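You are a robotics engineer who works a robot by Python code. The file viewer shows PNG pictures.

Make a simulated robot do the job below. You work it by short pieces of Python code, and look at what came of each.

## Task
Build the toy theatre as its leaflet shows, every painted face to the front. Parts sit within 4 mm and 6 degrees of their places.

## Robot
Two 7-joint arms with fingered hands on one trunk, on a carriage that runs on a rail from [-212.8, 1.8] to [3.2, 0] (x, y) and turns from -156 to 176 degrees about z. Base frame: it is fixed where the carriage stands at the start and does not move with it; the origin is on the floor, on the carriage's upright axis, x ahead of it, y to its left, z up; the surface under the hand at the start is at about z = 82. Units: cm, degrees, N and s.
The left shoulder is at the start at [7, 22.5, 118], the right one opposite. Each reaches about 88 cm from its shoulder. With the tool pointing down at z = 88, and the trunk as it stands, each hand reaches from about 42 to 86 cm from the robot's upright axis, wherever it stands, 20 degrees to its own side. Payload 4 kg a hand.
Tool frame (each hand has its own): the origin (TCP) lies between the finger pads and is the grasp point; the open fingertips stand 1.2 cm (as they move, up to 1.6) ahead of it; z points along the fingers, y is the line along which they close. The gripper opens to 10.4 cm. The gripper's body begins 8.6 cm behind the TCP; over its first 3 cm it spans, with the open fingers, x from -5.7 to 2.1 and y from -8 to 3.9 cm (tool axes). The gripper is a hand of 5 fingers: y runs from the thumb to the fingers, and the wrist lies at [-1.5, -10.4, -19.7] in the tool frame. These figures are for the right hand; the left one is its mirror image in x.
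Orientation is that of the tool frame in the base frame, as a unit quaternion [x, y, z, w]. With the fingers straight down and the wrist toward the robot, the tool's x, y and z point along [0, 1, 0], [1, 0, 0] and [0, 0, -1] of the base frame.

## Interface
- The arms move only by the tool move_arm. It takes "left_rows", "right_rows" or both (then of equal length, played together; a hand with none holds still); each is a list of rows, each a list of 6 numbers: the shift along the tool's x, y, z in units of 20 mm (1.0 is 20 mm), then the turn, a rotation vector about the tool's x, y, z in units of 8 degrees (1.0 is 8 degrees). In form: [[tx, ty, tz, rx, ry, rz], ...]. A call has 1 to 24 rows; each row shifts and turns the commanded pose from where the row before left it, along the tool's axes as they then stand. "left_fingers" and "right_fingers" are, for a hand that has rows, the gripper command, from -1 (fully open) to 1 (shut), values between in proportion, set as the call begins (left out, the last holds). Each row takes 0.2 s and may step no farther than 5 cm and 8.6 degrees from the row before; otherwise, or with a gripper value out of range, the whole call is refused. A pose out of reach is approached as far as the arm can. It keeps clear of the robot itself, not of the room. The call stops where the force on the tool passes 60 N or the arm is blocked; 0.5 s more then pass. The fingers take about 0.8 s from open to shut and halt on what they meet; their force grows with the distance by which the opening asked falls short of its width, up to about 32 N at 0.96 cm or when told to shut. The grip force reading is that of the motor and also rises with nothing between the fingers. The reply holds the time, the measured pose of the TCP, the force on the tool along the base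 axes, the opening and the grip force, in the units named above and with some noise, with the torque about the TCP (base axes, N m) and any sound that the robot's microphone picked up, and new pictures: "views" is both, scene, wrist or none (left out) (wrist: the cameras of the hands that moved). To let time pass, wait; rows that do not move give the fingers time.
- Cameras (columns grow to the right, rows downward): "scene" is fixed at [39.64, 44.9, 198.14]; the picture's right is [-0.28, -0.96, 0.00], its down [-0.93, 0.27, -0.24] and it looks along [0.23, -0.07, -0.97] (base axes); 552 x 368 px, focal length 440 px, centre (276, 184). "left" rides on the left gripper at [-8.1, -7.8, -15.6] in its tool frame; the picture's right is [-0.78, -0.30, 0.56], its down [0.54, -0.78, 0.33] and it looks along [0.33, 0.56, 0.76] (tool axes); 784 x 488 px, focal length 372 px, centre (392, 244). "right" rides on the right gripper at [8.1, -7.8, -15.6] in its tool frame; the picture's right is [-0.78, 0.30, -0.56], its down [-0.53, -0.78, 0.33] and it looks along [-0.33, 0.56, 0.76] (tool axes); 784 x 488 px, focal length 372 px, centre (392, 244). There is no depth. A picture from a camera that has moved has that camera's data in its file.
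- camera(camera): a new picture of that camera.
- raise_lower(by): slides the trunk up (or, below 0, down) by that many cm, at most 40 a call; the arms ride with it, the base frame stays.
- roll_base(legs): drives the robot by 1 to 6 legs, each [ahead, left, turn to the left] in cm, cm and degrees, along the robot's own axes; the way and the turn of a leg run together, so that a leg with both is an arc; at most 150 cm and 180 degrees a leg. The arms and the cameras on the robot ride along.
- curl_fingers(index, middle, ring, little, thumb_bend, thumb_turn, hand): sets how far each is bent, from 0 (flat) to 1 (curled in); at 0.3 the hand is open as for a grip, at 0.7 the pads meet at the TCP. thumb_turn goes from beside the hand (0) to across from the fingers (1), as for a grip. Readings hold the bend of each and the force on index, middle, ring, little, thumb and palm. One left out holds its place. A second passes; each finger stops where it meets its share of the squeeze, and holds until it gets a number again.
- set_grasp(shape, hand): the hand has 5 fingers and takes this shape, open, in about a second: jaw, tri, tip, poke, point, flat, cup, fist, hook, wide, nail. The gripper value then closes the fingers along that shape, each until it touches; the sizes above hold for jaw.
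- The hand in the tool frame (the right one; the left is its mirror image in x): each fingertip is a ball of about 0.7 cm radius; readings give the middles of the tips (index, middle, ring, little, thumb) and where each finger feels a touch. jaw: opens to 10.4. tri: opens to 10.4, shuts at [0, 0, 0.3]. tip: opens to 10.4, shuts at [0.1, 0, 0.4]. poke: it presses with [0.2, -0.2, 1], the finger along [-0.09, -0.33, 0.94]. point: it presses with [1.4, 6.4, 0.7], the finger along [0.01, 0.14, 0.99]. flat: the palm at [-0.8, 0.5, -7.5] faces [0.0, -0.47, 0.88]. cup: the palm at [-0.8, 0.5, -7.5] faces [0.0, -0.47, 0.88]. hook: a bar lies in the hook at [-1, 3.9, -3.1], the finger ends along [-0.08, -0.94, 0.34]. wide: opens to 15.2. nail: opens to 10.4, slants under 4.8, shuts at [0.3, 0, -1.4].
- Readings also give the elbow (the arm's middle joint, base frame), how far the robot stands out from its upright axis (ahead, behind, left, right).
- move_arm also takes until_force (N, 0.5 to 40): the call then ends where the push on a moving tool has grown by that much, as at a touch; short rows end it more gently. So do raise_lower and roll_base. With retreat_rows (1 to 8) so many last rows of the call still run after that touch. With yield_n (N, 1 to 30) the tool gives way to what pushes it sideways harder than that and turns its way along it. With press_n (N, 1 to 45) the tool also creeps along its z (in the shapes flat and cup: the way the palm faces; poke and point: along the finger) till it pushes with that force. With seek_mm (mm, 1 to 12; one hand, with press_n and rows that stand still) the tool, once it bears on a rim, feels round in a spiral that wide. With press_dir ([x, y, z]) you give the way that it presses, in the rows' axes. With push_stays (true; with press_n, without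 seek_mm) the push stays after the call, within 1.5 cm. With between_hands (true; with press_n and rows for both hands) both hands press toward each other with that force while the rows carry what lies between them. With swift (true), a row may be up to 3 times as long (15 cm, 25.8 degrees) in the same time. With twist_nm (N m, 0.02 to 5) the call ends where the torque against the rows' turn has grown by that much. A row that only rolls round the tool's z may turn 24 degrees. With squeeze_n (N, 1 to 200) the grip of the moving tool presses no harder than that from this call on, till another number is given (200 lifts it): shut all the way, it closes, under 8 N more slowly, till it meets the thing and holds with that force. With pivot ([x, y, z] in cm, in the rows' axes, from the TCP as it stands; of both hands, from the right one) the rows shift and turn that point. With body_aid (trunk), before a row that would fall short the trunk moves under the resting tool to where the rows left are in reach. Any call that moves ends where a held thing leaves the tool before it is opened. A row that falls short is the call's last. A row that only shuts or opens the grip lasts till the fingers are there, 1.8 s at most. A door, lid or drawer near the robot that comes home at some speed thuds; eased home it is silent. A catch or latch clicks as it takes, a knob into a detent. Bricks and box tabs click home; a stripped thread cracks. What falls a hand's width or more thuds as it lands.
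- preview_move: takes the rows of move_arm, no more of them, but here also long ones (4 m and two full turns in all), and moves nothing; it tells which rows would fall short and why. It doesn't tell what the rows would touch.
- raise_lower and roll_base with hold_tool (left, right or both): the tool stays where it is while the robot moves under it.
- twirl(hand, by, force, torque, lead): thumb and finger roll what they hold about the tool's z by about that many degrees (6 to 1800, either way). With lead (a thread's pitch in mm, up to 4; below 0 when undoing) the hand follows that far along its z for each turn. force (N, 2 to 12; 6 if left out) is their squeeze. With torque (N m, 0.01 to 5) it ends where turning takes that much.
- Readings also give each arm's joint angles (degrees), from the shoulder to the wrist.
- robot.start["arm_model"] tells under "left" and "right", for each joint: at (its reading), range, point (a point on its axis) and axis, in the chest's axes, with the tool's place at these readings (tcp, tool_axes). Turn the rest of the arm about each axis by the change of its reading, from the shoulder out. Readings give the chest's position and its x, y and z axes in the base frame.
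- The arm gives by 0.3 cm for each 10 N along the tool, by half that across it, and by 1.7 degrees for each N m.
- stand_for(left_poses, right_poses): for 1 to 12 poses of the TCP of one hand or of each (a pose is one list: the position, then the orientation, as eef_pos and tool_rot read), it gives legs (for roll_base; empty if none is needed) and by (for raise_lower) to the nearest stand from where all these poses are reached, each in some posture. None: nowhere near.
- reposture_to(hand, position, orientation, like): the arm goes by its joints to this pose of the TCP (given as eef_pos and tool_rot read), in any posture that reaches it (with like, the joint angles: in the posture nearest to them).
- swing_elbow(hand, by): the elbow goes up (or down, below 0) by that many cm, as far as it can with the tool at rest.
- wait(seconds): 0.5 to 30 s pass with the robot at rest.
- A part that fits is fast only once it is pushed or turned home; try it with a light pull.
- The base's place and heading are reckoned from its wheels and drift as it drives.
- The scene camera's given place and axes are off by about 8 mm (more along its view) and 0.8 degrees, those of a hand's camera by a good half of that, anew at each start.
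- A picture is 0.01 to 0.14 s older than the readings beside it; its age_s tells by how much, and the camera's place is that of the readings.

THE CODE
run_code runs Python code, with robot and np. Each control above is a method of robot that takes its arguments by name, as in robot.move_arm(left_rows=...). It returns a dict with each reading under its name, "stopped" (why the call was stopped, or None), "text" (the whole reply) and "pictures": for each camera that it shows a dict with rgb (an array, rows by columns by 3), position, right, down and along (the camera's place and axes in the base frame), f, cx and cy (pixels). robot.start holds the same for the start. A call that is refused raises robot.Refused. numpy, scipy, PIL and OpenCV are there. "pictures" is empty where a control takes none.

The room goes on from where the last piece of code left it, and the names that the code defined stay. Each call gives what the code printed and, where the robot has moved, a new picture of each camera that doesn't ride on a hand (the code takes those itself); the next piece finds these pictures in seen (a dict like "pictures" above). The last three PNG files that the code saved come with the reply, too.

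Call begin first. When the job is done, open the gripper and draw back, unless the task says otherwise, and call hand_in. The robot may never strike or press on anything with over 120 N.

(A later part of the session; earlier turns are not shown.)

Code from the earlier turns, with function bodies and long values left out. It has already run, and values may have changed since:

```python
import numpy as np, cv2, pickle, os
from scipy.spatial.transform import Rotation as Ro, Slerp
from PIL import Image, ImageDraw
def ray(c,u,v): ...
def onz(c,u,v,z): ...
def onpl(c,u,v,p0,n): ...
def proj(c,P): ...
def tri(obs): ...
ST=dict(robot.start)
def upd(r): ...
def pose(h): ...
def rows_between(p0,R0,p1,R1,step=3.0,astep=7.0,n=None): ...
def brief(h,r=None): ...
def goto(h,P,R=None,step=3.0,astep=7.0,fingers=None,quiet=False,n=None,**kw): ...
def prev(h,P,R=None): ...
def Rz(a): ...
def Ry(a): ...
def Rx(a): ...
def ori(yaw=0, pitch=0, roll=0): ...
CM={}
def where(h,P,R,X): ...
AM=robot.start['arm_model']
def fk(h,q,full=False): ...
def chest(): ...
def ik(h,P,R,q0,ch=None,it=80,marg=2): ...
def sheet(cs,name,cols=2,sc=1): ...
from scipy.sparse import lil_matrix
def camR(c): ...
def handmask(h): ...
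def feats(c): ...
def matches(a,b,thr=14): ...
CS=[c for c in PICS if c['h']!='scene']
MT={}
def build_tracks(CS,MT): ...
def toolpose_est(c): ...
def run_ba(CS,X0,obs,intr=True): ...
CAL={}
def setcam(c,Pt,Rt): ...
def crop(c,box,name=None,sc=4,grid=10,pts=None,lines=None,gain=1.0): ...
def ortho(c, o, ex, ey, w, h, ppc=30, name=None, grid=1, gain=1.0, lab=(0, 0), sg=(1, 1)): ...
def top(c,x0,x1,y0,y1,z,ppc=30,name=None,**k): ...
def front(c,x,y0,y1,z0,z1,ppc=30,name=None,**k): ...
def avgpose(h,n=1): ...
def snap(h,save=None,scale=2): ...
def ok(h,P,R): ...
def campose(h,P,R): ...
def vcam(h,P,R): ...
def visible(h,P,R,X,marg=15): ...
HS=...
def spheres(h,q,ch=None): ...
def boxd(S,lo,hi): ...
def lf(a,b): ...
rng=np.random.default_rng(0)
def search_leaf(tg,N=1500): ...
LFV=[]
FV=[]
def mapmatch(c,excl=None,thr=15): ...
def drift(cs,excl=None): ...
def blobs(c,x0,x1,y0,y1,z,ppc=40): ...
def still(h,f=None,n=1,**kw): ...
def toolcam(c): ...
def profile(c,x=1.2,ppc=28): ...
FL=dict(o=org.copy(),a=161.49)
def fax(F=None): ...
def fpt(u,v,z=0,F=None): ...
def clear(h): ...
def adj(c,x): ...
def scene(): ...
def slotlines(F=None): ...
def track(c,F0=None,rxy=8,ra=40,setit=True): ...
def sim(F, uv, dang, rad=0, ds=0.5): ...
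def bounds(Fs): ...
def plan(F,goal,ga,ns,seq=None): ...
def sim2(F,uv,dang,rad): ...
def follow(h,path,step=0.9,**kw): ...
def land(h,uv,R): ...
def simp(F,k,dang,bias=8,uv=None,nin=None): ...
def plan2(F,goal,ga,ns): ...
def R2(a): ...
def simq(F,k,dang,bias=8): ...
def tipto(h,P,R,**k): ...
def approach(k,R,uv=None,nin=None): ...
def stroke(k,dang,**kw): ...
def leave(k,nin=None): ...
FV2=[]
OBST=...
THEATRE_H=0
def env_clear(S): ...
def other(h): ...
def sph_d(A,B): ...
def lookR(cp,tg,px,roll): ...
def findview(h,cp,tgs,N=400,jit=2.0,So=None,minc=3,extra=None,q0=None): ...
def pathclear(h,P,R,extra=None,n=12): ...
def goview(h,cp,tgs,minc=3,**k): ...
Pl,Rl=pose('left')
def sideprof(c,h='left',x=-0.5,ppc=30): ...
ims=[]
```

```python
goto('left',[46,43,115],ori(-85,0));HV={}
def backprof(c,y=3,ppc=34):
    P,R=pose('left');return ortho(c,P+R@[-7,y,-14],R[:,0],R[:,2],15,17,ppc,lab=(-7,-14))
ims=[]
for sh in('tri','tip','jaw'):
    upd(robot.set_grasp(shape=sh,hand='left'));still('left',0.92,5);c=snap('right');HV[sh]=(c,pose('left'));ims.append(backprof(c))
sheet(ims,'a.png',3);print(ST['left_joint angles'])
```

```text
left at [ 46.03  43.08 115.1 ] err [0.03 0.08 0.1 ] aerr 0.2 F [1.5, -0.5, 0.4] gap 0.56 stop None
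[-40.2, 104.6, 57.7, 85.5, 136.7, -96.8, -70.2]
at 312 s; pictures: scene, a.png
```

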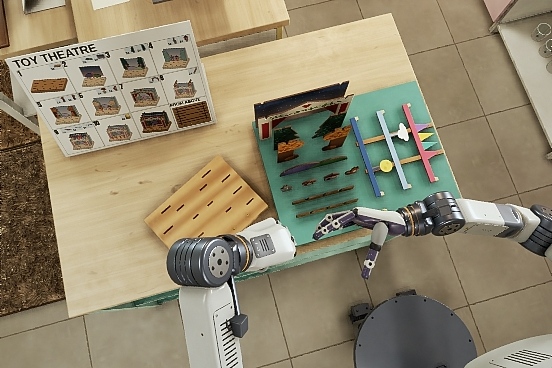

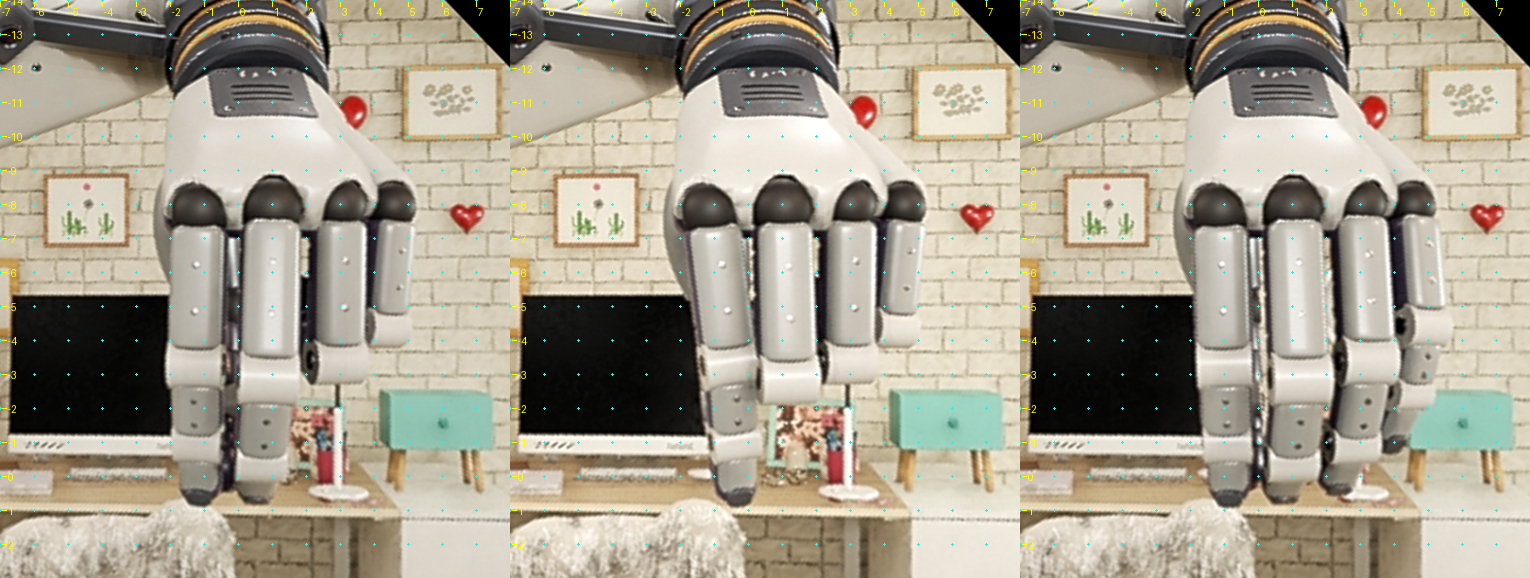

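```python
def snapa(h,save=None,scale=2,n=4):
    # picture with the tool pose averaged over several readings
    Ps=[];Rs=[]
    for i in range(n):
        upd(robot.wait(seconds=0.5));P,R=pose(h);Ps.append(P);Rs.append(R)
    c=snap(h,save,scale)
    t,R=CM[h];R2_=camR(c['raw'])@R.T;Ps.append(c['raw']['position']-R2_@t);Rs.append(R2_)
    k=1 if n>2 else 0
    setcam(c,np.mean(Ps[k:],0),Ro.from_matrix(Rs[k:]).mean().as_matrix());c['sd']=np.std(Ps,0)
    o=other(h);c['oP'],c['oR']=pose(o)
    return c
goto('left',[42,56,114],ori(20,0))
T=[[79.5,13.5,100],[79.5,37.5,100],[72,35,85],[72,16,85],[64,25,85]]
RF=[]
for cp in([50,25,108],[52,14,116],[50,34,120],[46,24,100]):
    if goview('right',cp,T,jit=1.5):RF.append(snapa('right'));print(RF[-1]['position'],RF[-1]['sd'])
sheet(RF,'a.png',2)
```

```text
left at [ 42.12  56.02 114.04] err [0.12 0.02 0.04] aerr 0.5 F [1.0, 0.6, 0.2] gap 0.48 stop None
views 2 2
right at [60.11 18.74 95.96] err [ 0.35 -0.31  0.18] aerr 0.4 F [0.8, -0.7, -0.4] gap 10.19 stop None
[ 49.38  23.98 111.82] [0.03 0.02 0.03]
views 160 60
right at [60.7  12.2  98.53] err [-0.22 -0.13  0.22] aerr 0.7 F [0.7, -0.2, 0.2] gap 10.19 stop None
[ 52.01  14.1  116.22] [0.02 0.04 0.04]
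views 188 6
right at [ 57.45  23.9  102.16] err [-0.02  0.09 -0.26] aerr 0.5 F [-0.1, -0.1, -0.5] gap 10.19 stop None
[ 50.15  31.31 119.05] [0.04 0.08 0.01]
views 15 13
right at [62.1  18.24 98.53] err [-0.23 -0.25 -0.03] aerr 0.1 F [-0.7, -0.2, -0.4] gap 10.19 stop None
[ 43.81  25.48 100.61] [0.06 0.05 0.02]
at 331 s; pictures: scene, a.png
```

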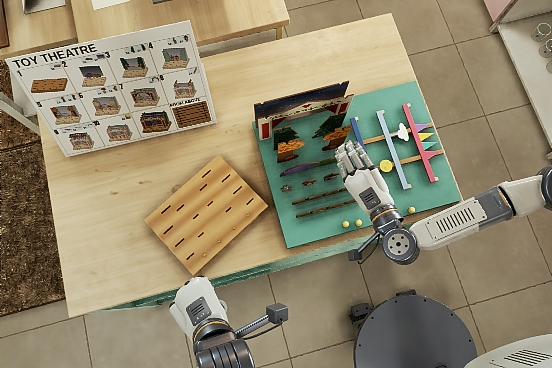

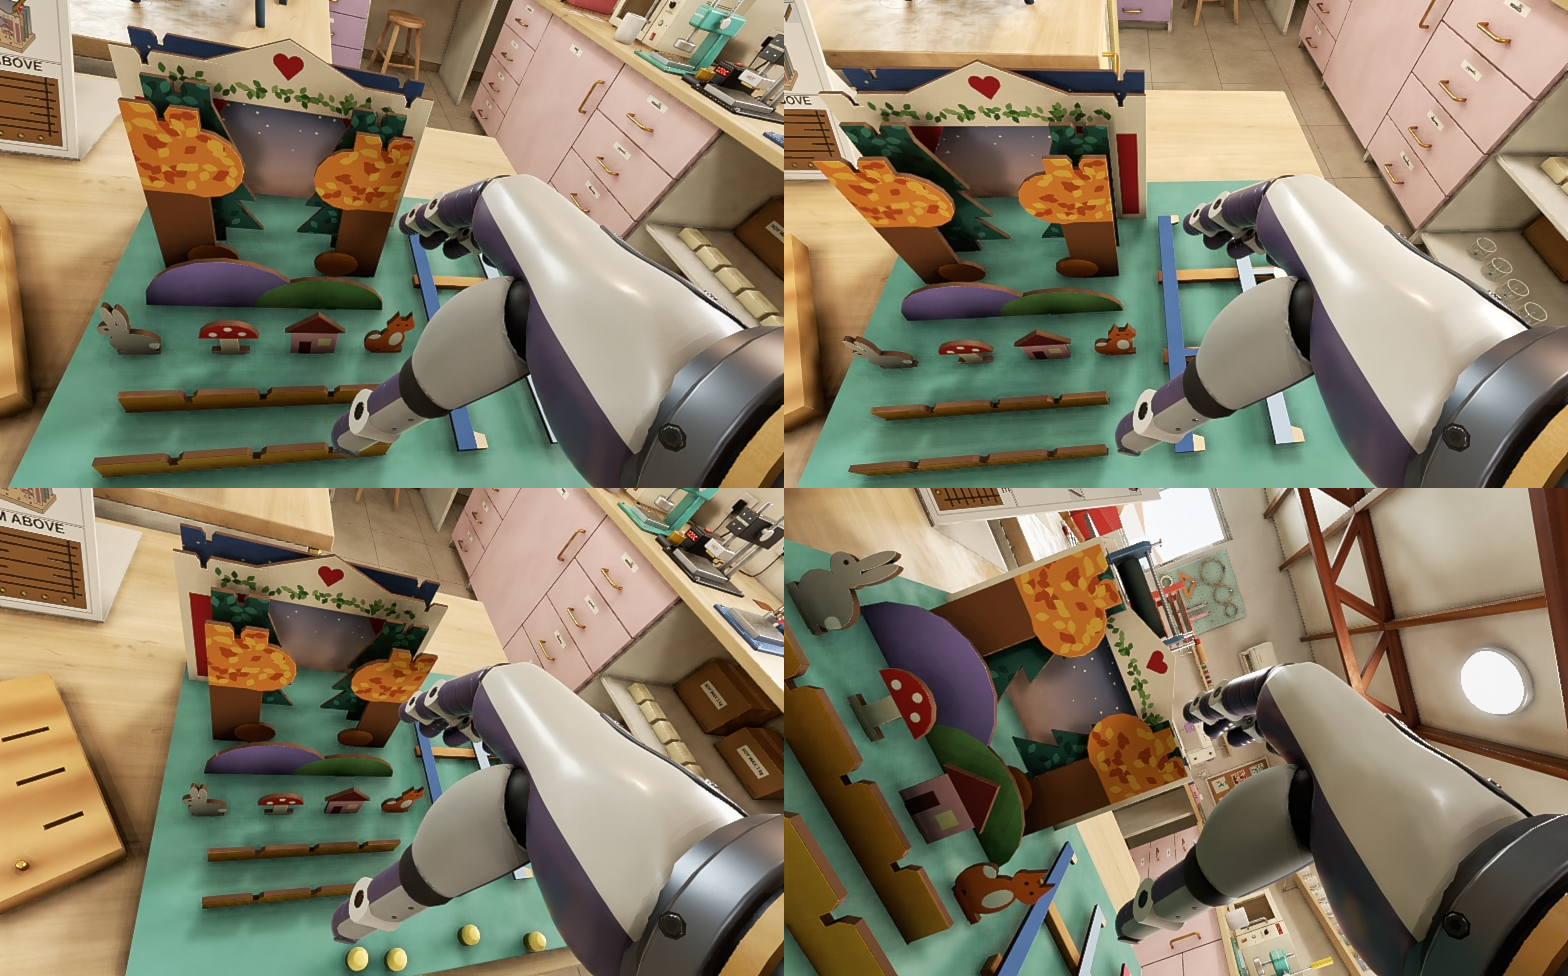

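```python
drift(RF)
def vstack(ims,name): Image.fromarray(np.concatenate(ims,0)).save(name)
vstack([front(RF[3],68.25,14,37,83.5,90.5,60,gain=1.4),front(RF[0],68.25,14,37,83.5,90.5,60,gain=1.4),front(RF[3],64.05,14,37,83.5,91.5,60,gain=1.4)],'a.png')
vstack([front(RF[3],72.0,14,37,83.5,101,40,gain=1.4),front(RF[0],72.0,14,37,83.5,101,40,gain=1.4)],'b.png')
vstack([front(RF[0],79.5,12,39,93,103,50,gain=1.2),front(RF[2],83.25,12,39,95,102,50,gain=1.4),front(RF[0],75.75,12,39,92,101,50,gain=1.6)],'c.png')
```

```text
[133, 130, 105, 99] map->now shift,rot [ 0.09 -0.08 -0.12  0.01 -0.03  0.03] med 0.5774809333059352
at 331 s; pictures: a.png, b.png, c.png
```

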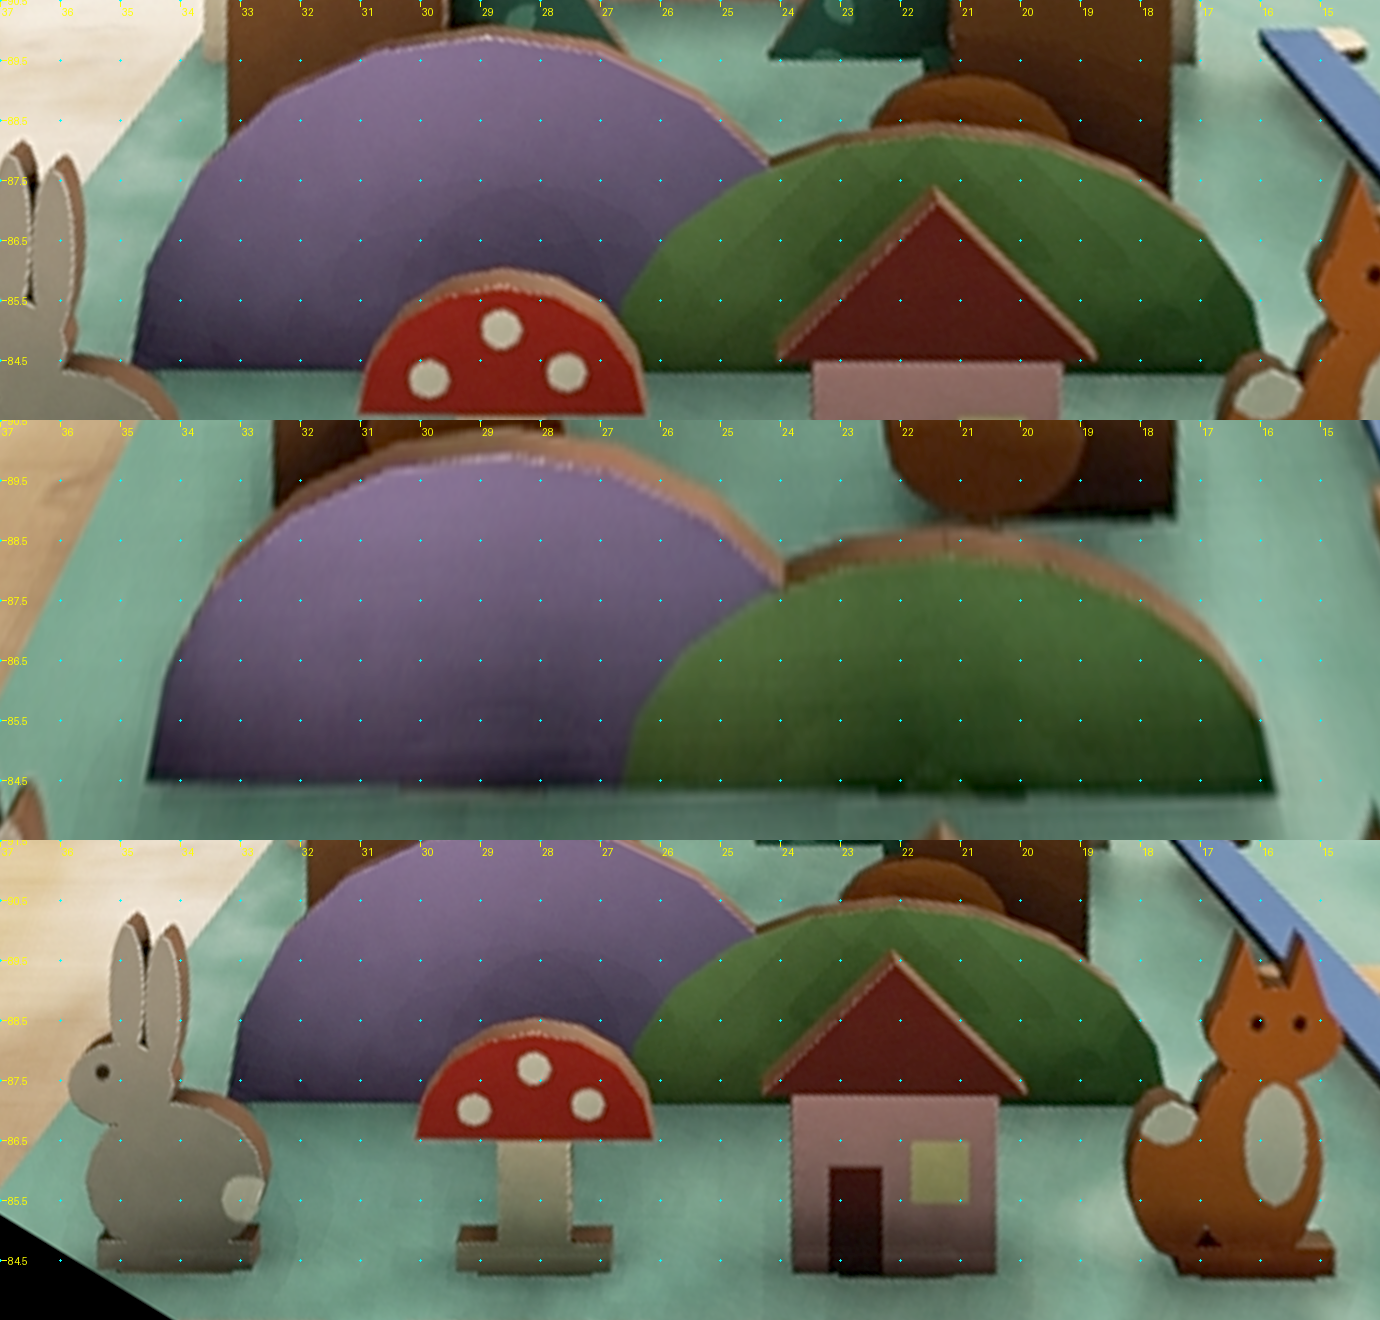

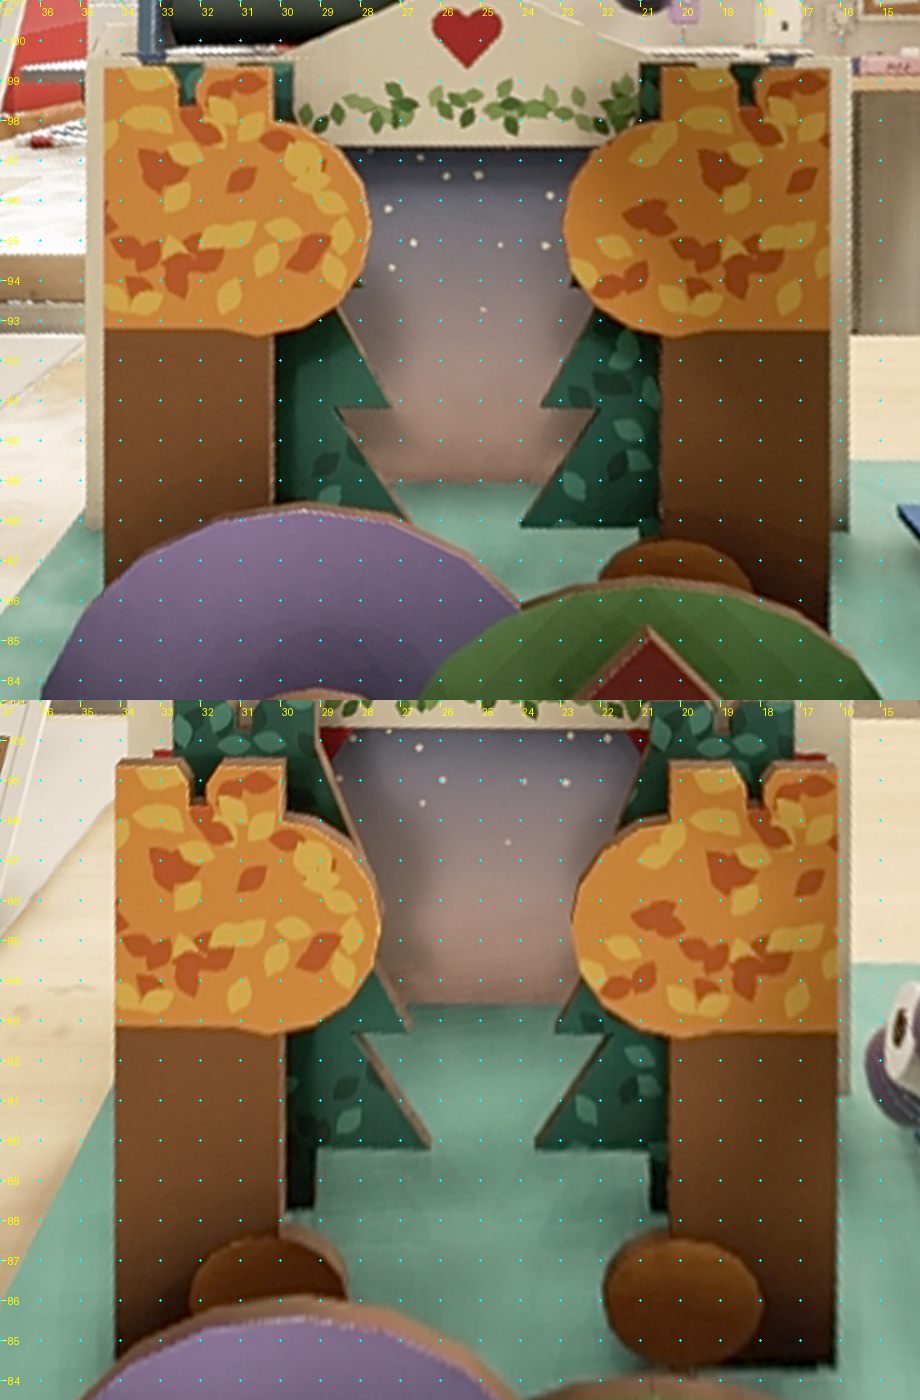

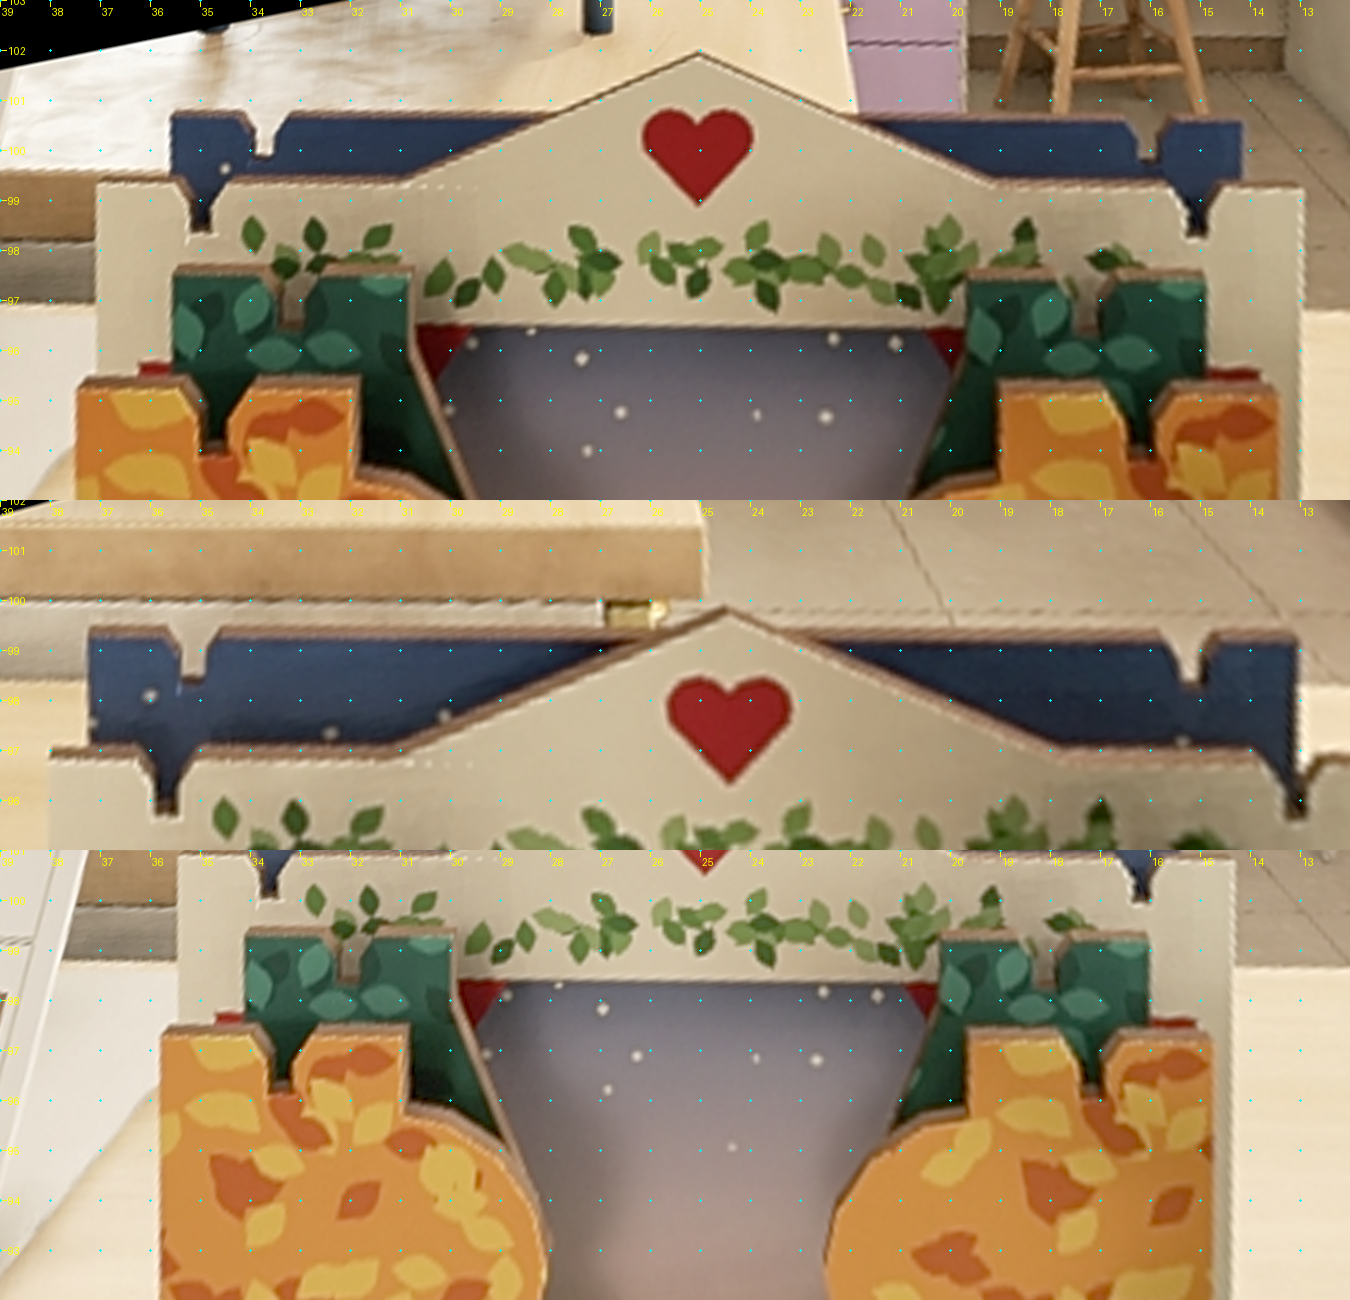

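```python
def stance(c):
    b=c['base'];return (int(round(b[0]/3)),int(round(b[2]/10)))
NEW=LFV+FV+FV2+RF
for c in NEW: print(c['id'],stance(c),end='; ')
ALL=CS+NEW
def rawify(c):
    d=dict(c);d.update(c['raw']);return d
for i in range(len(ALL)):
    for j in range(max(i+1,len(CS)),len(ALL)):
        g=matches(ALL[i],ALL[j],thr=6)
        if len(g)>=15: MT[i,j]=g
def mkobs(ALL,MT,thr=5):
    X0=[];obs=[]
    for t in build_tracks(ALL,MT):
        P,e=tri([(ALL[i],*ALL[i]['kp'][k]) for i,k in t])
        d=[(P-ALL[i]['position'])@ALL[i]['along'] for i,k in t]
        if max(e)<thr and min(d)>10 and max(d)<600:
            for i,k in t: obs.append((i,len(X0),*ALL[i]['kp'][k]))
            X0.append(P)
    return np.array(X0),np.array(obs)
X1,obs1=mkobs(ALL,MT,7);print(len(X1),len(obs1))
from scipy.optimize._numdiff import approx_derivative,group_columns
from scipy.sparse.linalg import spsolve
from scipy.sparse import diags
def run_ba2(CS,X0,obs,sp=.05,sa=.07):
    ci=obs[:,0].astype(int);pi=obs[:,1].astype(int);uv=obs[:,2:]
    n=len(CS);hh=np.array([c['h']=='right' for c in CS]).astype(int)
    sts=sorted({stance(c) for c in CS});si=np.array([sts.index(stance(c)) for c in CS]);ns=len(sts)
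    tp=[(c['TP'],c['TR']) if 'sd' in c else toolpose_est(rawify(c)) for c in CS]
    TP=np.array([t[0] for t in tp]);TRm=np.array([t[1] for t in tp])
    t0=np.array([CAL['left'][0],CAL['right'][0]]);R0=np.array([CAL['left'][1],CAL['right'][1]]);G=12+3*ns
    def unpack(x): return x[:12].reshape(2,6),x[12:G].reshape(ns,3),x[G:G+6*n].reshape(n,6),x[G+6*n:].reshape(-1,3)
    def poses(m,b,d):
        Rb=Ro.from_euler('z',b[si,2:3],degrees=True).as_matrix()
        Rt=Rb@TRm@Ro.from_rotvec(np.radians(d[:,3:])).as_matrix();Pt=np.einsum('nij,nj->ni',Rb,TP)+d[:,:3]+np.c_[b[si,:2],np.zeros(n)]
        return Pt,Rt
    sb=np.array([[1e-3]*3 if s==(0,0) else [.5,.5,.5] for s in sts])
    def res(x):
        m,b,d,X=unpack(x)
        Rm=R0@Ro.from_rotvec(np.radians(m[:,3:6])).as_matrix();tm=t0+m[:,:3];Pt,Rt=poses(m,b,d)
        Rc=Rt@Rm[hh];Pc=Pt+np.einsum('nij,nj->ni',Rt,tm[hh])
        Y=np.einsum('nji,nj->ni',Rc[ci],X[pi]-Pc[ci])
        e=(Y[:,:2]/Y[:,2:]*371.8+[392,244]-uv)/0.4;nn=np.linalg.norm(e,axis=1,keepdims=True)+1e-9
        e=e*np.sqrt(4*np.log1p(nn**2/4))/nn
        return np.r_[e.ravel(),(m/.6).ravel(),(b/sb).ravel(),(d/[sp,sp,sp,sa,sa,sa]).ravel()]
    x=np.r_[np.zeros(G+6*n),X0.ravel()]
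    S=lil_matrix((2*len(obs)+6*n+G,len(x)),dtype=int);ii=np.arange(len(obs))
    for a in(0,1):
        for k in range(6):S[2*ii+a,hh[ci]*6+k]=1;S[2*ii+a,G+6*ci+k]=1
        for k in range(3):S[2*ii+a,G+6*n+3*pi+k]=1;S[2*ii+a,12+3*si[ci]+k]=1
    for k in range(G+6*n):S[2*len(obs)+k,k]=1
    S=S.tocsr();grp=group_columns(S);lam=1e-5;r=res(x)
    for it in range(40):
        J=approx_derivative(res,x,method='2-point',abs_step=1e-5,sparsity=(S,grp));H=(J.T@J).tocsc();g=J.T@r;K=G+6*n
        while True:
            Hd=(H+diags(lam*H.diagonal()+1e-9)).tocsr();A=Hd[:K,:K].toarray();Bm=Hd[:K,K:].toarray();C=Hd[K:,K:].tobsr((3,3))
            Ci=np.linalg.inv(C.data);BC=np.einsum('knj,nji->kni',Bm.reshape(K,-1,3),Ci).reshape(K,-1)
            Sx=A-BC@Bm.T;da=-np.linalg.solve(Sx,g[:K]-BC@g[K:]);db=-np.einsum('nij,nj->ni',Ci,(g[K:]+Bm.T@da).reshape(-1,3)).ravel()
            dx=np.r_[da,db];r2=res(x+dx)
            if r2@r2<r@r or lam>1e3:break
            lam*=10
        imp=r@r-r2@r2;x=x+dx;r=r2;lam=max(lam/10,1e-10)
        if imp<0.1:break
    m,b,d,X=unpack(x);e=np.linalg.norm(r[:2*len(obs)].reshape(-1,2),axis=1)*0.4
    print(it,'cost',r@r,'median px',np.median(e));print(m,'\nsd',np.sqrt(np.diag(np.linalg.inv(Sx)))[:12]);print(sts,b);print('pose corr std',d.std(0))
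    return m,b,d,X,poses(m,b,d)
BA2=run_ba2(ALL,X1,obs1);print(BA2[2][len(CS):])
```

```text
22 (1, 8); 23 (1, 8); 24 (1, 8); 25 (1, 8); 26 (1, 8); 27 (1, 8); 28 (1, 8); 29 (1, 8); 52 (1, 10); 53 (1, 10); 63 (1, 0); 64 (1, 0); 65 (1, 0); 66 (1, 0); 2029 9381
21 cost 11008.640860839127 median px 0.23269670386991598
[[ 0.03 -0.02  0.08  0.02  0.05 -0.  ]
 [ 0.02 -0.03  0.08 -0.04  0.01  0.01]] 
sd [0.03 0.03 0.04 0.04 0.03 0.04 0.03 0.03 0.03 0.03 0.03 0.03]
[(0, 0), (1, 0), (1, 8), (1, 10)] [[ 0.    0.    0.  ]
 [-0.02 -0.01 -0.02]
 [ 0.02  0.03 -0.02]
 [ 0.08  0.05 -0.  ]]
pose corr std [0.03 0.05 0.04 0.04 0.04 0.04]
[[ 0.04  0.03  0.   -0.02 -0.    0.07]
 [-0.03 -0.06  0.02  0.    0.03 -0.03]
 [ 0.    0.01 -0.01 -0.03  0.01  0.04]
 [-0.04  0.07  0.01  0.07  0.08 -0.01]
 [ 0.05 -0.09 -0.06 -0.01 -0.05  0.06]
 [-0.03  0.02 -0.06  0.03 -0.03  0.02]
 [-0.    0.07 -0.01  0.01 -0.08 -0.04]
 [ 0.01 -0.06  0.08  0.05  0.05 -0.02]
 [-0.05 -0.04  0.01 -0.02 -0.02 -0.02]
 [ 0.05  0.04  0.01 -0.06  0.01  0.02]
 [-0.06  0.06  0.04 -0.04 -0.06 -0.02]
 [ 0.04  0.08 -0.04  0.05 -0.01 -0.05]
 [ 0.04 -0.07  0.03  0.05  0.07  0.06]
 [-0.02 -0.07 -0.03  0.02 -0.01  0.02]]
at 331 s; pictures: none, as the robot has not moved
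```

```python
m,b,d,X,(Pt,Rt)=BA2
for i,h in enumerate(('left','right')):
    CAL[h]=(CAL[h][0]+m[i,:3],CAL[h][1]@Ro.from_rotvec(np.radians(m[i,3:6])).as_matrix())
for i,c in enumerate(ALL): setcam(c,Pt[i],Rt[i]);c['mp']={}
MAPX=X;CS=ALL
for i,j,u,v in obs1:
    c=CS[int(i)];k=int(np.argmin(np.abs(c['kp']-[u,v]).sum(1)));c['mp'][k]=int(j)
vstack([front(c,72.0,14,37,91,101,40,gain=1.4) for c in RF],'b.png')
sel=(X[:,0]>48)&(X[:,0]<88)&(X[:,1]>12)&(X[:,1]<39)&(X[:,2]>84.8)
Q=X[sel]
for nm,x0 in dict(back=83.3,arch=79.5,fir=75.8,tree=72,hill=68.3,fig=64.1).items():
    for side in((12,25),(25,39)):
        q=Q[(np.abs(Q[:,0]-x0)<0.5)&(Q[:,1]>side[0])&(Q[:,1]<side[1])]
        if len(q)>2:
            print(nm,side,len(q),np.median(q,0),q[:,0].std().round(2))
```

```text
back (12, 25) 3 [83.37 15.06 98.48] 0.02
arch (12, 25) 41 [79.48 22.04 97.49] 0.06
arch (25, 39) 64 [79.55 28.96 97.66] 0.11
fir (12, 25) 10 [75.85 22.42 86.75] 0.14
fir (25, 39) 7 [75.69 29.08 87.67] 0.14
tree (12, 25) 68 [71.97 19.26 94.69] 0.1
tree (25, 39) 87 [72.09 32.   95.19] 0.1
hill (12, 25) 4 [68.5  18.27 86.61] 0.21
hill (25, 39) 4 [68.4  30.87 85.22] 0.16
fig (12, 25) 23 [64.14 17.59 86.58] 0.22
fig (25, 39) 22 [64.07 28.42 86.94] 0.11
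at 331 s; pictures: b.png
```

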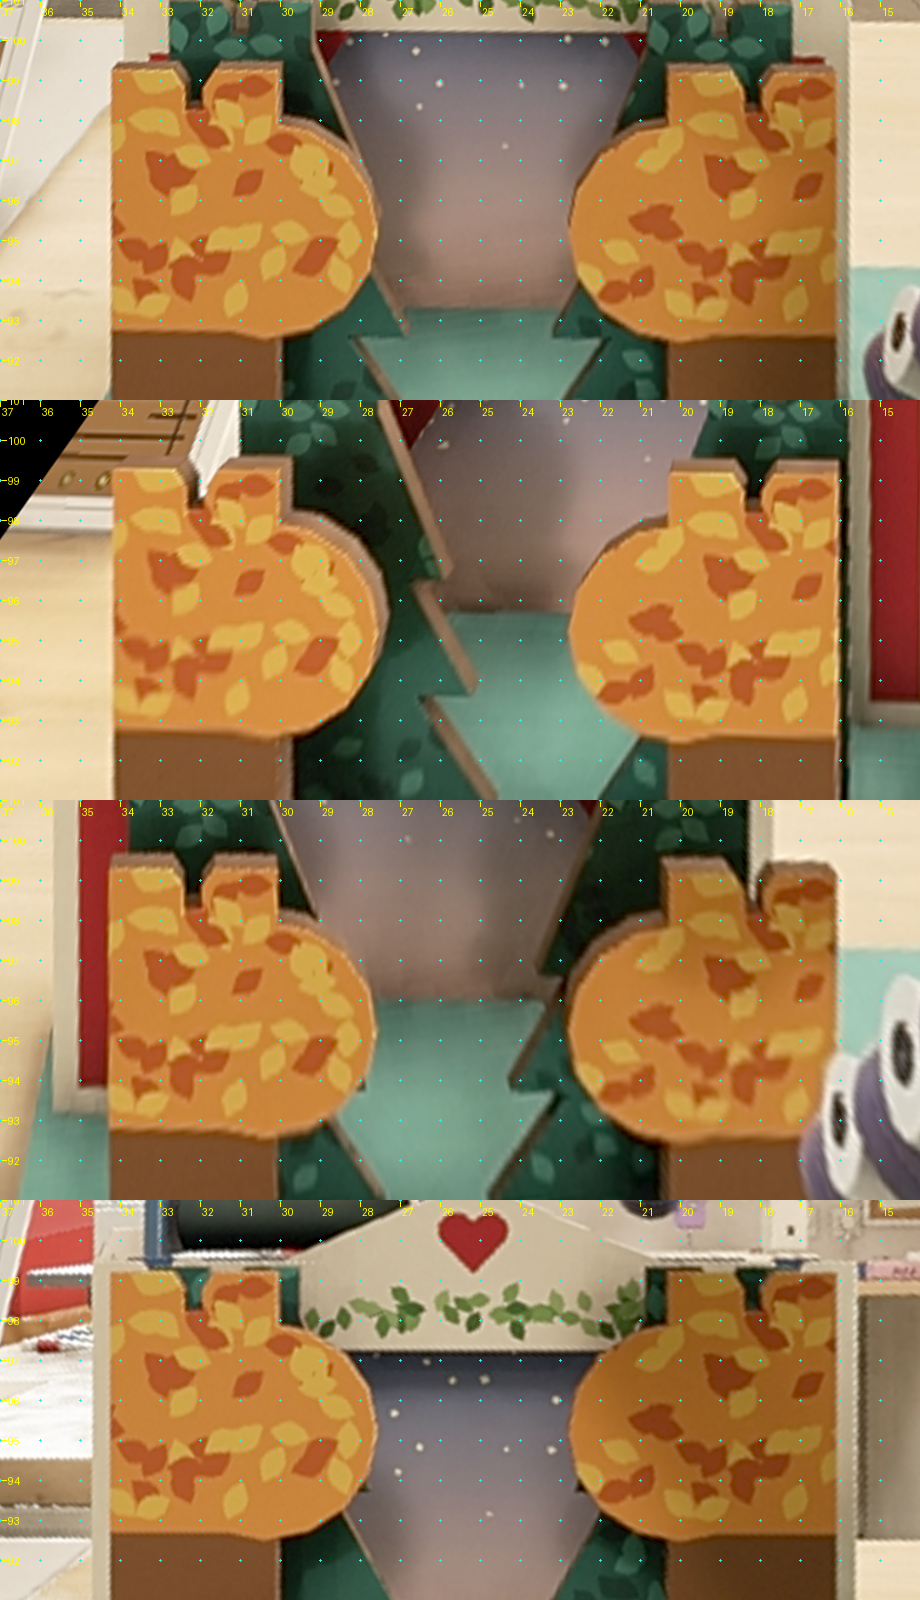

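```python
def ell(cu,cw,a,b,t0,t1,n=10): return [(cu+a*np.cos(t),cw+b*np.sin(t)) for t in np.radians(np.linspace(t0,t1,n))]
def mir(p): return [(-u,w) for u,w in p][::-1]
treeL=[(-2.05,0),(2.05,0)]+ell(1.8,1.7,2,1.6,-80,80,7)+[(2.1,8.3)]+ell(1.7,11,2.9,2.8,-80,80,9)+[(2.1,15),(-2.05,15)]
firL=[(-2.05,0),(2.05,0),(2.05,1.9),(5.7,1.9),(3.5,5.3),(5.0,5.3),(3.3,8.7),(4.4,8.7),(2.05,13.8),(2.05,15),(-2.05,15)]
OUT=dict(back=[(-12,0),(12,0),(12,15),(-12,15)],
 arch=[(-12,0),(-8.75,0),(-8.75,6),(-5,12.2),(5,12.2),(8.75,6),(8.75,0),(12,0),(12,15),(6,15),(0,17.5),(-6,15),(-12,15)],
 treeL=treeL,treeR=mir(treeL),firL=firL,firR=mir(firL),
 hill=ell(4,0,5.4,3.9,0,122,10)+ell(-3.7,0,5.7,5.55,38,180,12),
 rabbit=[(-1.35,0),(1.35,0),(1.5,1.8),(1,2.7),(0.2,3),(0.2,5.7),(-1.1,5.7),(-1.2,3.9),(-1.85,3.2),(-1.55,1.3)],
 mush=[(-1.3,0),(1.3,0),(1.3,.55),(.6,.55),(.6,2.2)]+ell(0,2.2,2,1.8,0,180,9)+[(-.6,2.2),(-.6,.55),(-1.3,.55)],
 house=[(-1.7,0),(1.7,0),(1.7,3),(2.2,3),(0,5.3),(-2.2,3),(-1.7,3)],
 fox=[(-1.3,0),(1.3,0),(1.1,2.9),(1.4,4.2),(.8,5.7),(-.4,5.7),(-.8,4.1),(-1,2.9),(-1.9,2.8),(-2.2,1.6)],
 rail=[(-8.3,0),(8.3,0),(8.3,2),(-8.3,2)])
def frame(o,a):
    a=np.radians(a);V=np.array([np.cos(a),np.sin(a),0]);return np.array(o,float),np.stack([[V[1],-V[0],0],V,[0,0,1]],1)
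RZ=84.36
def rk(x,y): return frame([x+0.16+0.009*(y-25.15),y,RZ],-0.5)
PP=dict(back=rk(83.35,25.15),arch=rk(79.52,25.1),firL=rk(75.78,32.15),firR=rk(75.78,18.15),treeL=rk(72.03,32.15),treeR=rk(72.03,18.18),hill=rk(68.3,25.2),
        rabbit=rk(64.08,33.85),mush=rk(64.08,27.93),house=rk(64.08,21.93),fox=rk(64.08,15.95),rail1=rk(60.1,25.15),rail2=rk(56.35,25.15))
GOAL=dict(back=(0,6.75),hill=(0,4.5),firL=(-10,2.25),firR=(10,2.25),rabbit=(-2.6,0),house=(2.4,0),treeL=(-10,-2.25),treeR=(10,-2.25),fox=(-4.8,-4.5),mush=(4.8,-4.5),arch=(0,-6.75))
def goalframe(n): return frame(fpt(*GOAL[n]),FL['a'])
def caps(h,gap,shape='tri'):
    yt=0.75+gap/2;e=yt-.93;C=[]
    def chain(ps):
        for a,b in zip(ps,ps[1:]):
            a=np.array(a);b=np.array(b)
            for t in np.linspace(0,1,int(np.linalg.norm(a[:3]-b[:3])/0.4)+2):C.append(a*(1-t)+b*t)
    xi=-.9 if shape!='tip' else -.1
    chain([(xi,yt,.38,.7),(xi-.1,yt+.95-.15*e,-.85,.78),((xi-1.4)/2-.05,2.85+.55*e,-3.3,.85),(-1.4,3.0,-8,.9)])
    if shape=='tip': chain([(1,3.3,-8,.9),(1,3,-3,.85),(.9,.2,-2.9,.75),(.8,-.4,-4.7,.7)])
    else: chain([(.9,yt,.35,.7),(.95,yt+1.3-.15*e,-.65,.78),(1,3.6+.55*e,-3.1,.85),(1,3.3,-8,.9)])
    if shape=='jaw':
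        chain([(2.7,yt+.1,.1,.7),(2.8,yt+1.1,-1.2,.7),(3.1,3+.55*e,-3.6,.8),(3.4,2.6,-8,.8)]);chain([(4.3,yt+.3,-1.15,.65),(4.8,2+.55*e,-4.5,.75),(5,1.5,-8,.8)])
    else:
        chain([(3.4,2.6,-8,.8),(3.1,2.5,-3.5,.8),(2.7,-.1,-3.9,.75),(2.5,-.7,-5.6,.7)]);chain([(5,1.5,-8,.8),(4.6,1.6,-4.3,.75),(4,-.2,-4.5,.7),(3.6,-.75,-6.1,.65)])
    chain([(0,-yt,.32,.75),(-.2,-yt-1+.3*e,-1.6,.85),(-.6,-2.95-.35*e,-4.9,1.05),(-1.1,-2.7-.2*e,-7,1.45),(-1.1,-2.6,-8.8,1.4)])
    for x,y in((-1,2),(1,2.2),(3,1.6),(4.4,.6)): chain([(x,y,-8.5,1.4),(1.5+(x-1.5)*.4,-4.5,-11.8,2.2)])
    chain([(1.5,-6.5,-13.5,3.3),(1.5,-8.5,-16,3.6)]);C.append(np.array([1.5,-10.4,-19.7,6]));chain([(0,-8.5,-16,1),(-8,-8.8,-17,1.2)]);C.append(np.array([-8.5,-8.6,-16.7,2.8]))
    C=np.array(C)
    if h=='right':C[:,0]*=-1
    return C
def platedist(S,poly,fr,th=.16):
    o,M=fr;Q=(S[:,:3]-o)@M;A=np.array(poly,float);B=np.roll(A,-1,0);p=Q[:,[0,2]]
    AB=B-A;t=np.clip(((p[:,None]-A)*AB).sum(-1)/np.maximum((AB**2).sum(-1),1e-9),0,1);d=np.linalg.norm(p[:,None]-A-t[...,None]*AB,axis=-1).min(1)
    cr=((A[:,1]>p[:,None,1])!=(B[:,1]>p[:,None,1]))&(p[:,None,0]<AB[:,0]*(p[:,None,1]-A[:,1])/np.where(AB[:,1]==0,1e-9,AB[:,1])+A[:,0])
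    d[cr.sum(1)%2==1]=0
    return np.hypot(d,np.maximum(0,np.abs(Q[:,1])-th))-S[:,3]
def outl(n): return OUT[n] if n in OUT else OUT[n[:-1]]
def hclear(h,P,R,gap,shape='tri',skip=(),PPx=None,thr=1.0):
    C=caps(h,gap,shape);S=np.c_[P+C[:,:3]@R.T,C[:,3]];out={}
    for n,fr in (PPx or PP).items():
        if n in skip:continue
        d=platedist(S,outl(n),fr);i=d.argmin()
        if d[i]<thr: out[n]=(round(float(d[i]),2),C[i,:3].round(1).tolist())
    return out
def grasp(fr,u,w,pitch=0,roll=0,dv=0,flip=False):
    o,M=fr;a=np.degrees(np.arctan2(M[1,1],M[0,1]))
    R=ori(a+(180 if flip else 0),pitch,roll);return o+M@[u,dv,w]-R@[0,0,.35],R
for pitch in(0,5,10):
    for u in(-0.2,-0.6):
        P,R=grasp(PP['hill'],u,2.8,pitch)
        print(pitch,u,[hclear('left',P+[0,0,dz],R,g,skip=['hill'],thr=.8) for dz,g in((0,1.3),(2.5,1.3),(2.5,.3))])
```

```text
0 -0.2 [{'treeL': (0.17, [3.4, 2.6, -8.0]), 'treeR': (0.43, [-1.4, 3.0, -8.0])}, {'treeL': (0.18, [3.4, 2.6, -7.6]), 'treeR': (0.53, [-1.3, 3.1, -5.3])}, {'treeL': (0.18, [3.4, 2.6, -7.6]), 'treeR': (0.6, [-1.3, 2.9, -5.3])}]
0 -0.6 [{'treeL': (-0.06, [1.0, 3.3, -8.0]), 'treeR': (0.79, [-1.4, 3.0, -8.0])}, {'treeL': (-0.09, [1.0, 3.6, -5.4])}, {'treeL': (-0.08, [1.0, 3.5, -5.4])}]
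5 -0.2 [{'treeL': (0.6, [1.0, 3.4, -7.2])}, {'treeL': (0.38, [1.0, 3.6, -5.0]), 'treeR': (0.78, [-1.3, 3.1, -5.3])}, {'treeL': (0.45, [1.0, 3.5, -5.0])}]
5 -0.6 [{'treeL': (0.3, [1.0, 3.4, -7.2])}, {'treeL': (0.02, [1.0, 3.6, -5.0])}, {'treeL': (0.11, [1.0, 3.5, -5.0])}]
10 -0.2 [{}, {'treeL': (0.57, [1.0, 3.7, -4.6])}, {'treeL': (0.69, [1.0, 3.5, -4.6])}]
10 -0.6 [{'treeL': (0.7, [1.0, 3.5, -6.1])}, {'treeL': (0.24, [1.0, 3.8, -3.9])}, {'treeL': (0.39, [1.0, 3.5, -3.9])}]
at 331 s; pictures: none, as the robot has not moved
```

```python
def gf(g): return float(np.clip(1-g/5.2,-1,1))
def armS(h,P,R,q0=None):
    q=np.array(q0 if q0 is not None else ST[h+'_joint angles']);P0,R0=pose(h);rv=Ro.from_matrix(R0.T@R).as_rotvec()
    for t in np.linspace(0,1,7)[1:]: q,e=ik(h,P0+(np.array(P)-P0)*t,R0@Ro.from_rotvec(rv*t).as_matrix(),q)
    return spheres(h,q),q,e
Pg,Rg=grasp(PP['hill'],-0.1,2.6,6)
Sg,q,e=armS('left',Pg,Rg);print(Pg,q,e)
Sg2,_,_=armS('left',Pg+[-3,0,12],Rg)
goto('right',[56,-5,108],ori(30,10))
goview('right',[68,0,100],[Pg+[0,0,-3],Pg+[4,0,8],Pg+[-4,0,5]],So=np.r_[Sg,Sg2],jit=2.5)
upd(robot.set_grasp(shape='tri',hand='left'));still('left',gf(1.4),4)
print(pathclear('left',Pg+[-4,0,18],Rg))
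if ok('left',Pg+[-4,0,18],Rg): goto('left',Pg+[-4,0,18],Rg)
print(ST['left_joint angles'],ST['left_elbow'])
```

```text
[68.42 25.3  87.31] [-64.   145.    28.89  96.86  39.36 -24.96 102.  ] 2.1230680198563014
right at [ 55.8   -5.07 107.9 ] err [-0.2  -0.07 -0.1 ] aerr 0.3 F [0.4, -0.6, 0.3] gap 10.19 stop None
views 3 0
no view
[ 2.82 15.57]
left at [ 64.31  25.11 105.28] err [-0.11 -0.19 -0.03] aerr 0.2 F [-0.6, 0.0, -0.3] gap 1.3 stop None
[-52.3, 132.2, 50.0, 105.8, 71.6, -48.7, 64.6] [28.71, 47.15, 131.65]
at 340 s; pictures: scene
```

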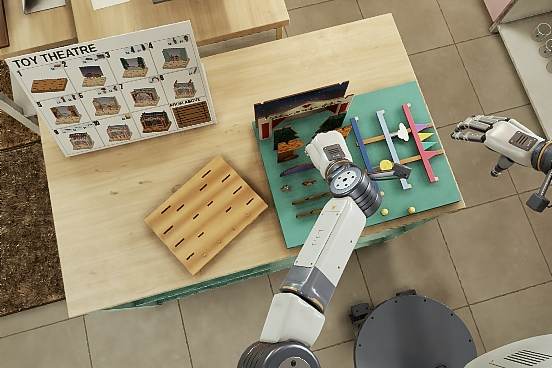

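```python
def ikall(h,P,R,N=60,ch=None):
    rg=np.array(AM[h]['range']);out=[]
    for _ in range(N):
        q,e=ik(h,P,R,rng.uniform(rg[:,0],rg[:,1]),ch)
        if e<0.1:
            S=spheres(h,q,ch);out.append((np.minimum(q-rg[:,0],rg[:,1]-q).min(),q,S[-2,:3]))
    out.sort(key=lambda x:-x[0]);return out
for nm,P,R in(('hill',Pg,Rg),('back',[83.5,25,98.5],ori(0)),('floor back',fpt(0,6.75,14.5),ori(28)),('park',[48,35,118],ori(0))):
    print(nm)
    for mg,q,el in ikall('left',P,R)[:12:2]: print('  ',round(mg),q.round(0),el.round(0))
```

```text
hill
   48 [ 82.  48. -99.  93.  44. -49.  64.] [ 33.  47. 114.]
   45 [ 41.  35. -36.  93.  29. -70.  31.] [29. 42. 97.]
   31 [ 30.   8.  -3.  93.   9. -80.   2.] [28. 28. 90.]
   29 [  95.   45. -118.   93.   46.  -42.   74.] [ 34.  46. 119.]
   26 [  71.   49.  -83.   93. -138.   54. -123.] [ 32.  47. 110.]
   23 [  60.   47.  -67.   93. -141.   60. -131.] [ 31.  47. 106.]
back
   37 [ 77.  15. -44.  39.  40. -68.  12.] [ 42.  31. 112.]
   36 [ 76.  14. -40.  38.  37. -68.  10.] [ 42.  31. 111.]
   35 [ 74.  12. -30.  38.  29. -70.   7.] [ 42.  29. 110.]
   32 [  98.   19. -115.   39.  100.  -47.   20.] [ 42.  33. 122.]
   31 [ 73.   8. -19.  38.  19. -72.   4.] [ 42.  28. 110.]
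   27 [  99.   18. -120.   38.  105.  -45.   20.] [ 42.  33. 122.]
floor back
   49 [ 87.  56. -81.  51.  70. -59.  25.] [ 30.  50. 117.]
   44 [ 68.  49. -37.  51.  44. -71.  17.] [ 31.  48. 111.]
   43 [ 66.  48. -32.  51.  41. -72.  15.] [ 31.  48. 110.]
   36 [ 65.  22.  28.  51. -11. -79. -12.] [ 38.  37. 107.]
   35 [ 74.  12.  55.  51. -37. -74. -25.] [ 41.  32. 110.]
   34 [ 76.  11.  59.  51. -41. -72. -27.] [ 42.  32. 111.]
park
   25 [-23. 105.  54. 119.  93. -80.  40.] [ 14.  55. 127.]
   25 [132.  78. -98. 119.  90. -86.  40.] [ 16.  56. 124.]
   25 [  3. 119.  18. 119. 104. -62.  37.] [ 10.  52. 135.]
   25 [131.  78. -97. 119.  90. -87.  40.] [ 16.  56. 124.]
   25 [115.  78. -79. 119.  88. -90.  40.] [ 17.  56. 122.]
   23 [ 108.   77.  -71.  119.  -93.   92. -140.] [ 18.  56. 121.]
at 340 s; pictures: none, as the robot has not moved
```

```python
goto('left',[50,36,120],ori(0,0));print(ST['left_joint angles'])
try:
    r=upd(robot.reposture_to(hand='left',position=[52,34,120],orientation=[float(x) for x in Ro.from_matrix(ori(0,0)).as_quat()],like=[120,65,-90,112,85,-85,40]))
    print(r['stopped'],r['left_joint angles'],r['left_eef_pos'],r['left_elbow'])
except robot.Refused as e: print(e)
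```

```text
left at [ 50.2   36.31 119.77] err [ 0.2   0.31 -0.23] aerr 0.4 F [-0.8, 0.6, 0.1] gap 1.3 stop None
[-23.9, 107.8, 53.7, 112.8, 95.3, -78.3, 35.9]
None [82.8, 67.1, -44.9, 114.1, 77.4, -98.5, 38.5] [51.98, 34.0, 120.01] [23.46, 53.83, 120.62]
at 348 s; pictures: scene
```

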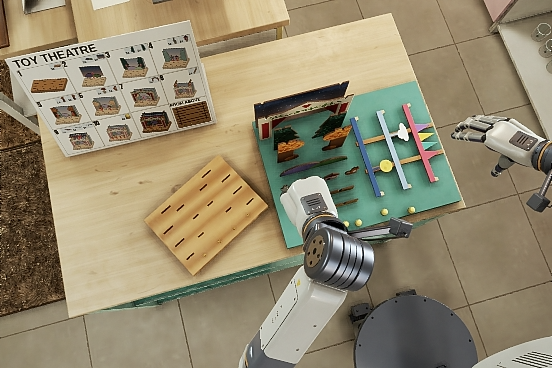

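```python
Sg,q,e=armS('left',Pg,Rg);print(q,e)
Sg2,_,_=armS('left',Pg+[-3,0,12],Rg)
goview('right',[68,-5,102],[Pg+[0,0,-3],Pg+[4,0,8],Pg+[-4,0,5]],So=np.r_[Sg,Sg2],jit=2.5)
def check_path(h,wps,gap,shape='tri',skip=(),thr=0.5):
    worst={}
    for (P0,R0),(P1,R1) in zip(wps,wps[1:]):
        rv=Ro.from_matrix(R0.T@R1).as_rotvec()
        for t in np.linspace(0,1,int(np.linalg.norm(P1-P0)/0.4+np.linalg.norm(rv)*30)+2):
            P=P0+(P1-P0)*t
            for n,v in hclear(h,P,R0@Ro.from_rotvec(rv*t).as_matrix(),gap,shape,skip,thr=thr).items():
                if n not in worst or v[0]<worst[n][0]:worst[n]=(*v,P.round(1).tolist())
    return worst
W=[(Pg+[-4,0,18],Rg),(Pg+[-3,0,3.6],Rg),(Pg+[0,0,3.0],Rg),(Pg,Rg)]
print(check_path('left',W,1.4))
for P,R in W[:2]: goto('left',P,R)
print(ST['left_joint angles'])
c=snap('right','r.png',1.5);c=snap('left','l.png',1.5)
```

```text
[ 54.37  44.77 -64.07  91.12  35.09 -57.67  48.02] 0.00636647954408336
views 52 27
right at [ 73.68  12.49 106.55] err [-0.17  0.01 -0.17] aerr 0.4 F [-0.1, 1.2, 0.3] gap 10.19 stop None
{'hill': (0.32, [0.9, 1.4, 0.4], [67.3, 25.3, 90.5]), 'treeL': (0.48, [1.0, 3.7, -4.6], [68.4, 25.3, 90.3])}
left at [ 64.35  25.21 105.18] err [-0.07 -0.09 -0.13] aerr 0.6 F [0.9, -0.3, 0.7] gap 1.3 stop None
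left at [65.56 25.12 90.84] err [ 0.14 -0.18 -0.07] aerr 0.2 F [0.5, -0.4, -0.8] gap 1.3 stop None
[55.9, 49.5, -59.9, 102.1, 38.6, -66.2, 48.5]
at 355 s; pictures: scene, r.png, l.png
```

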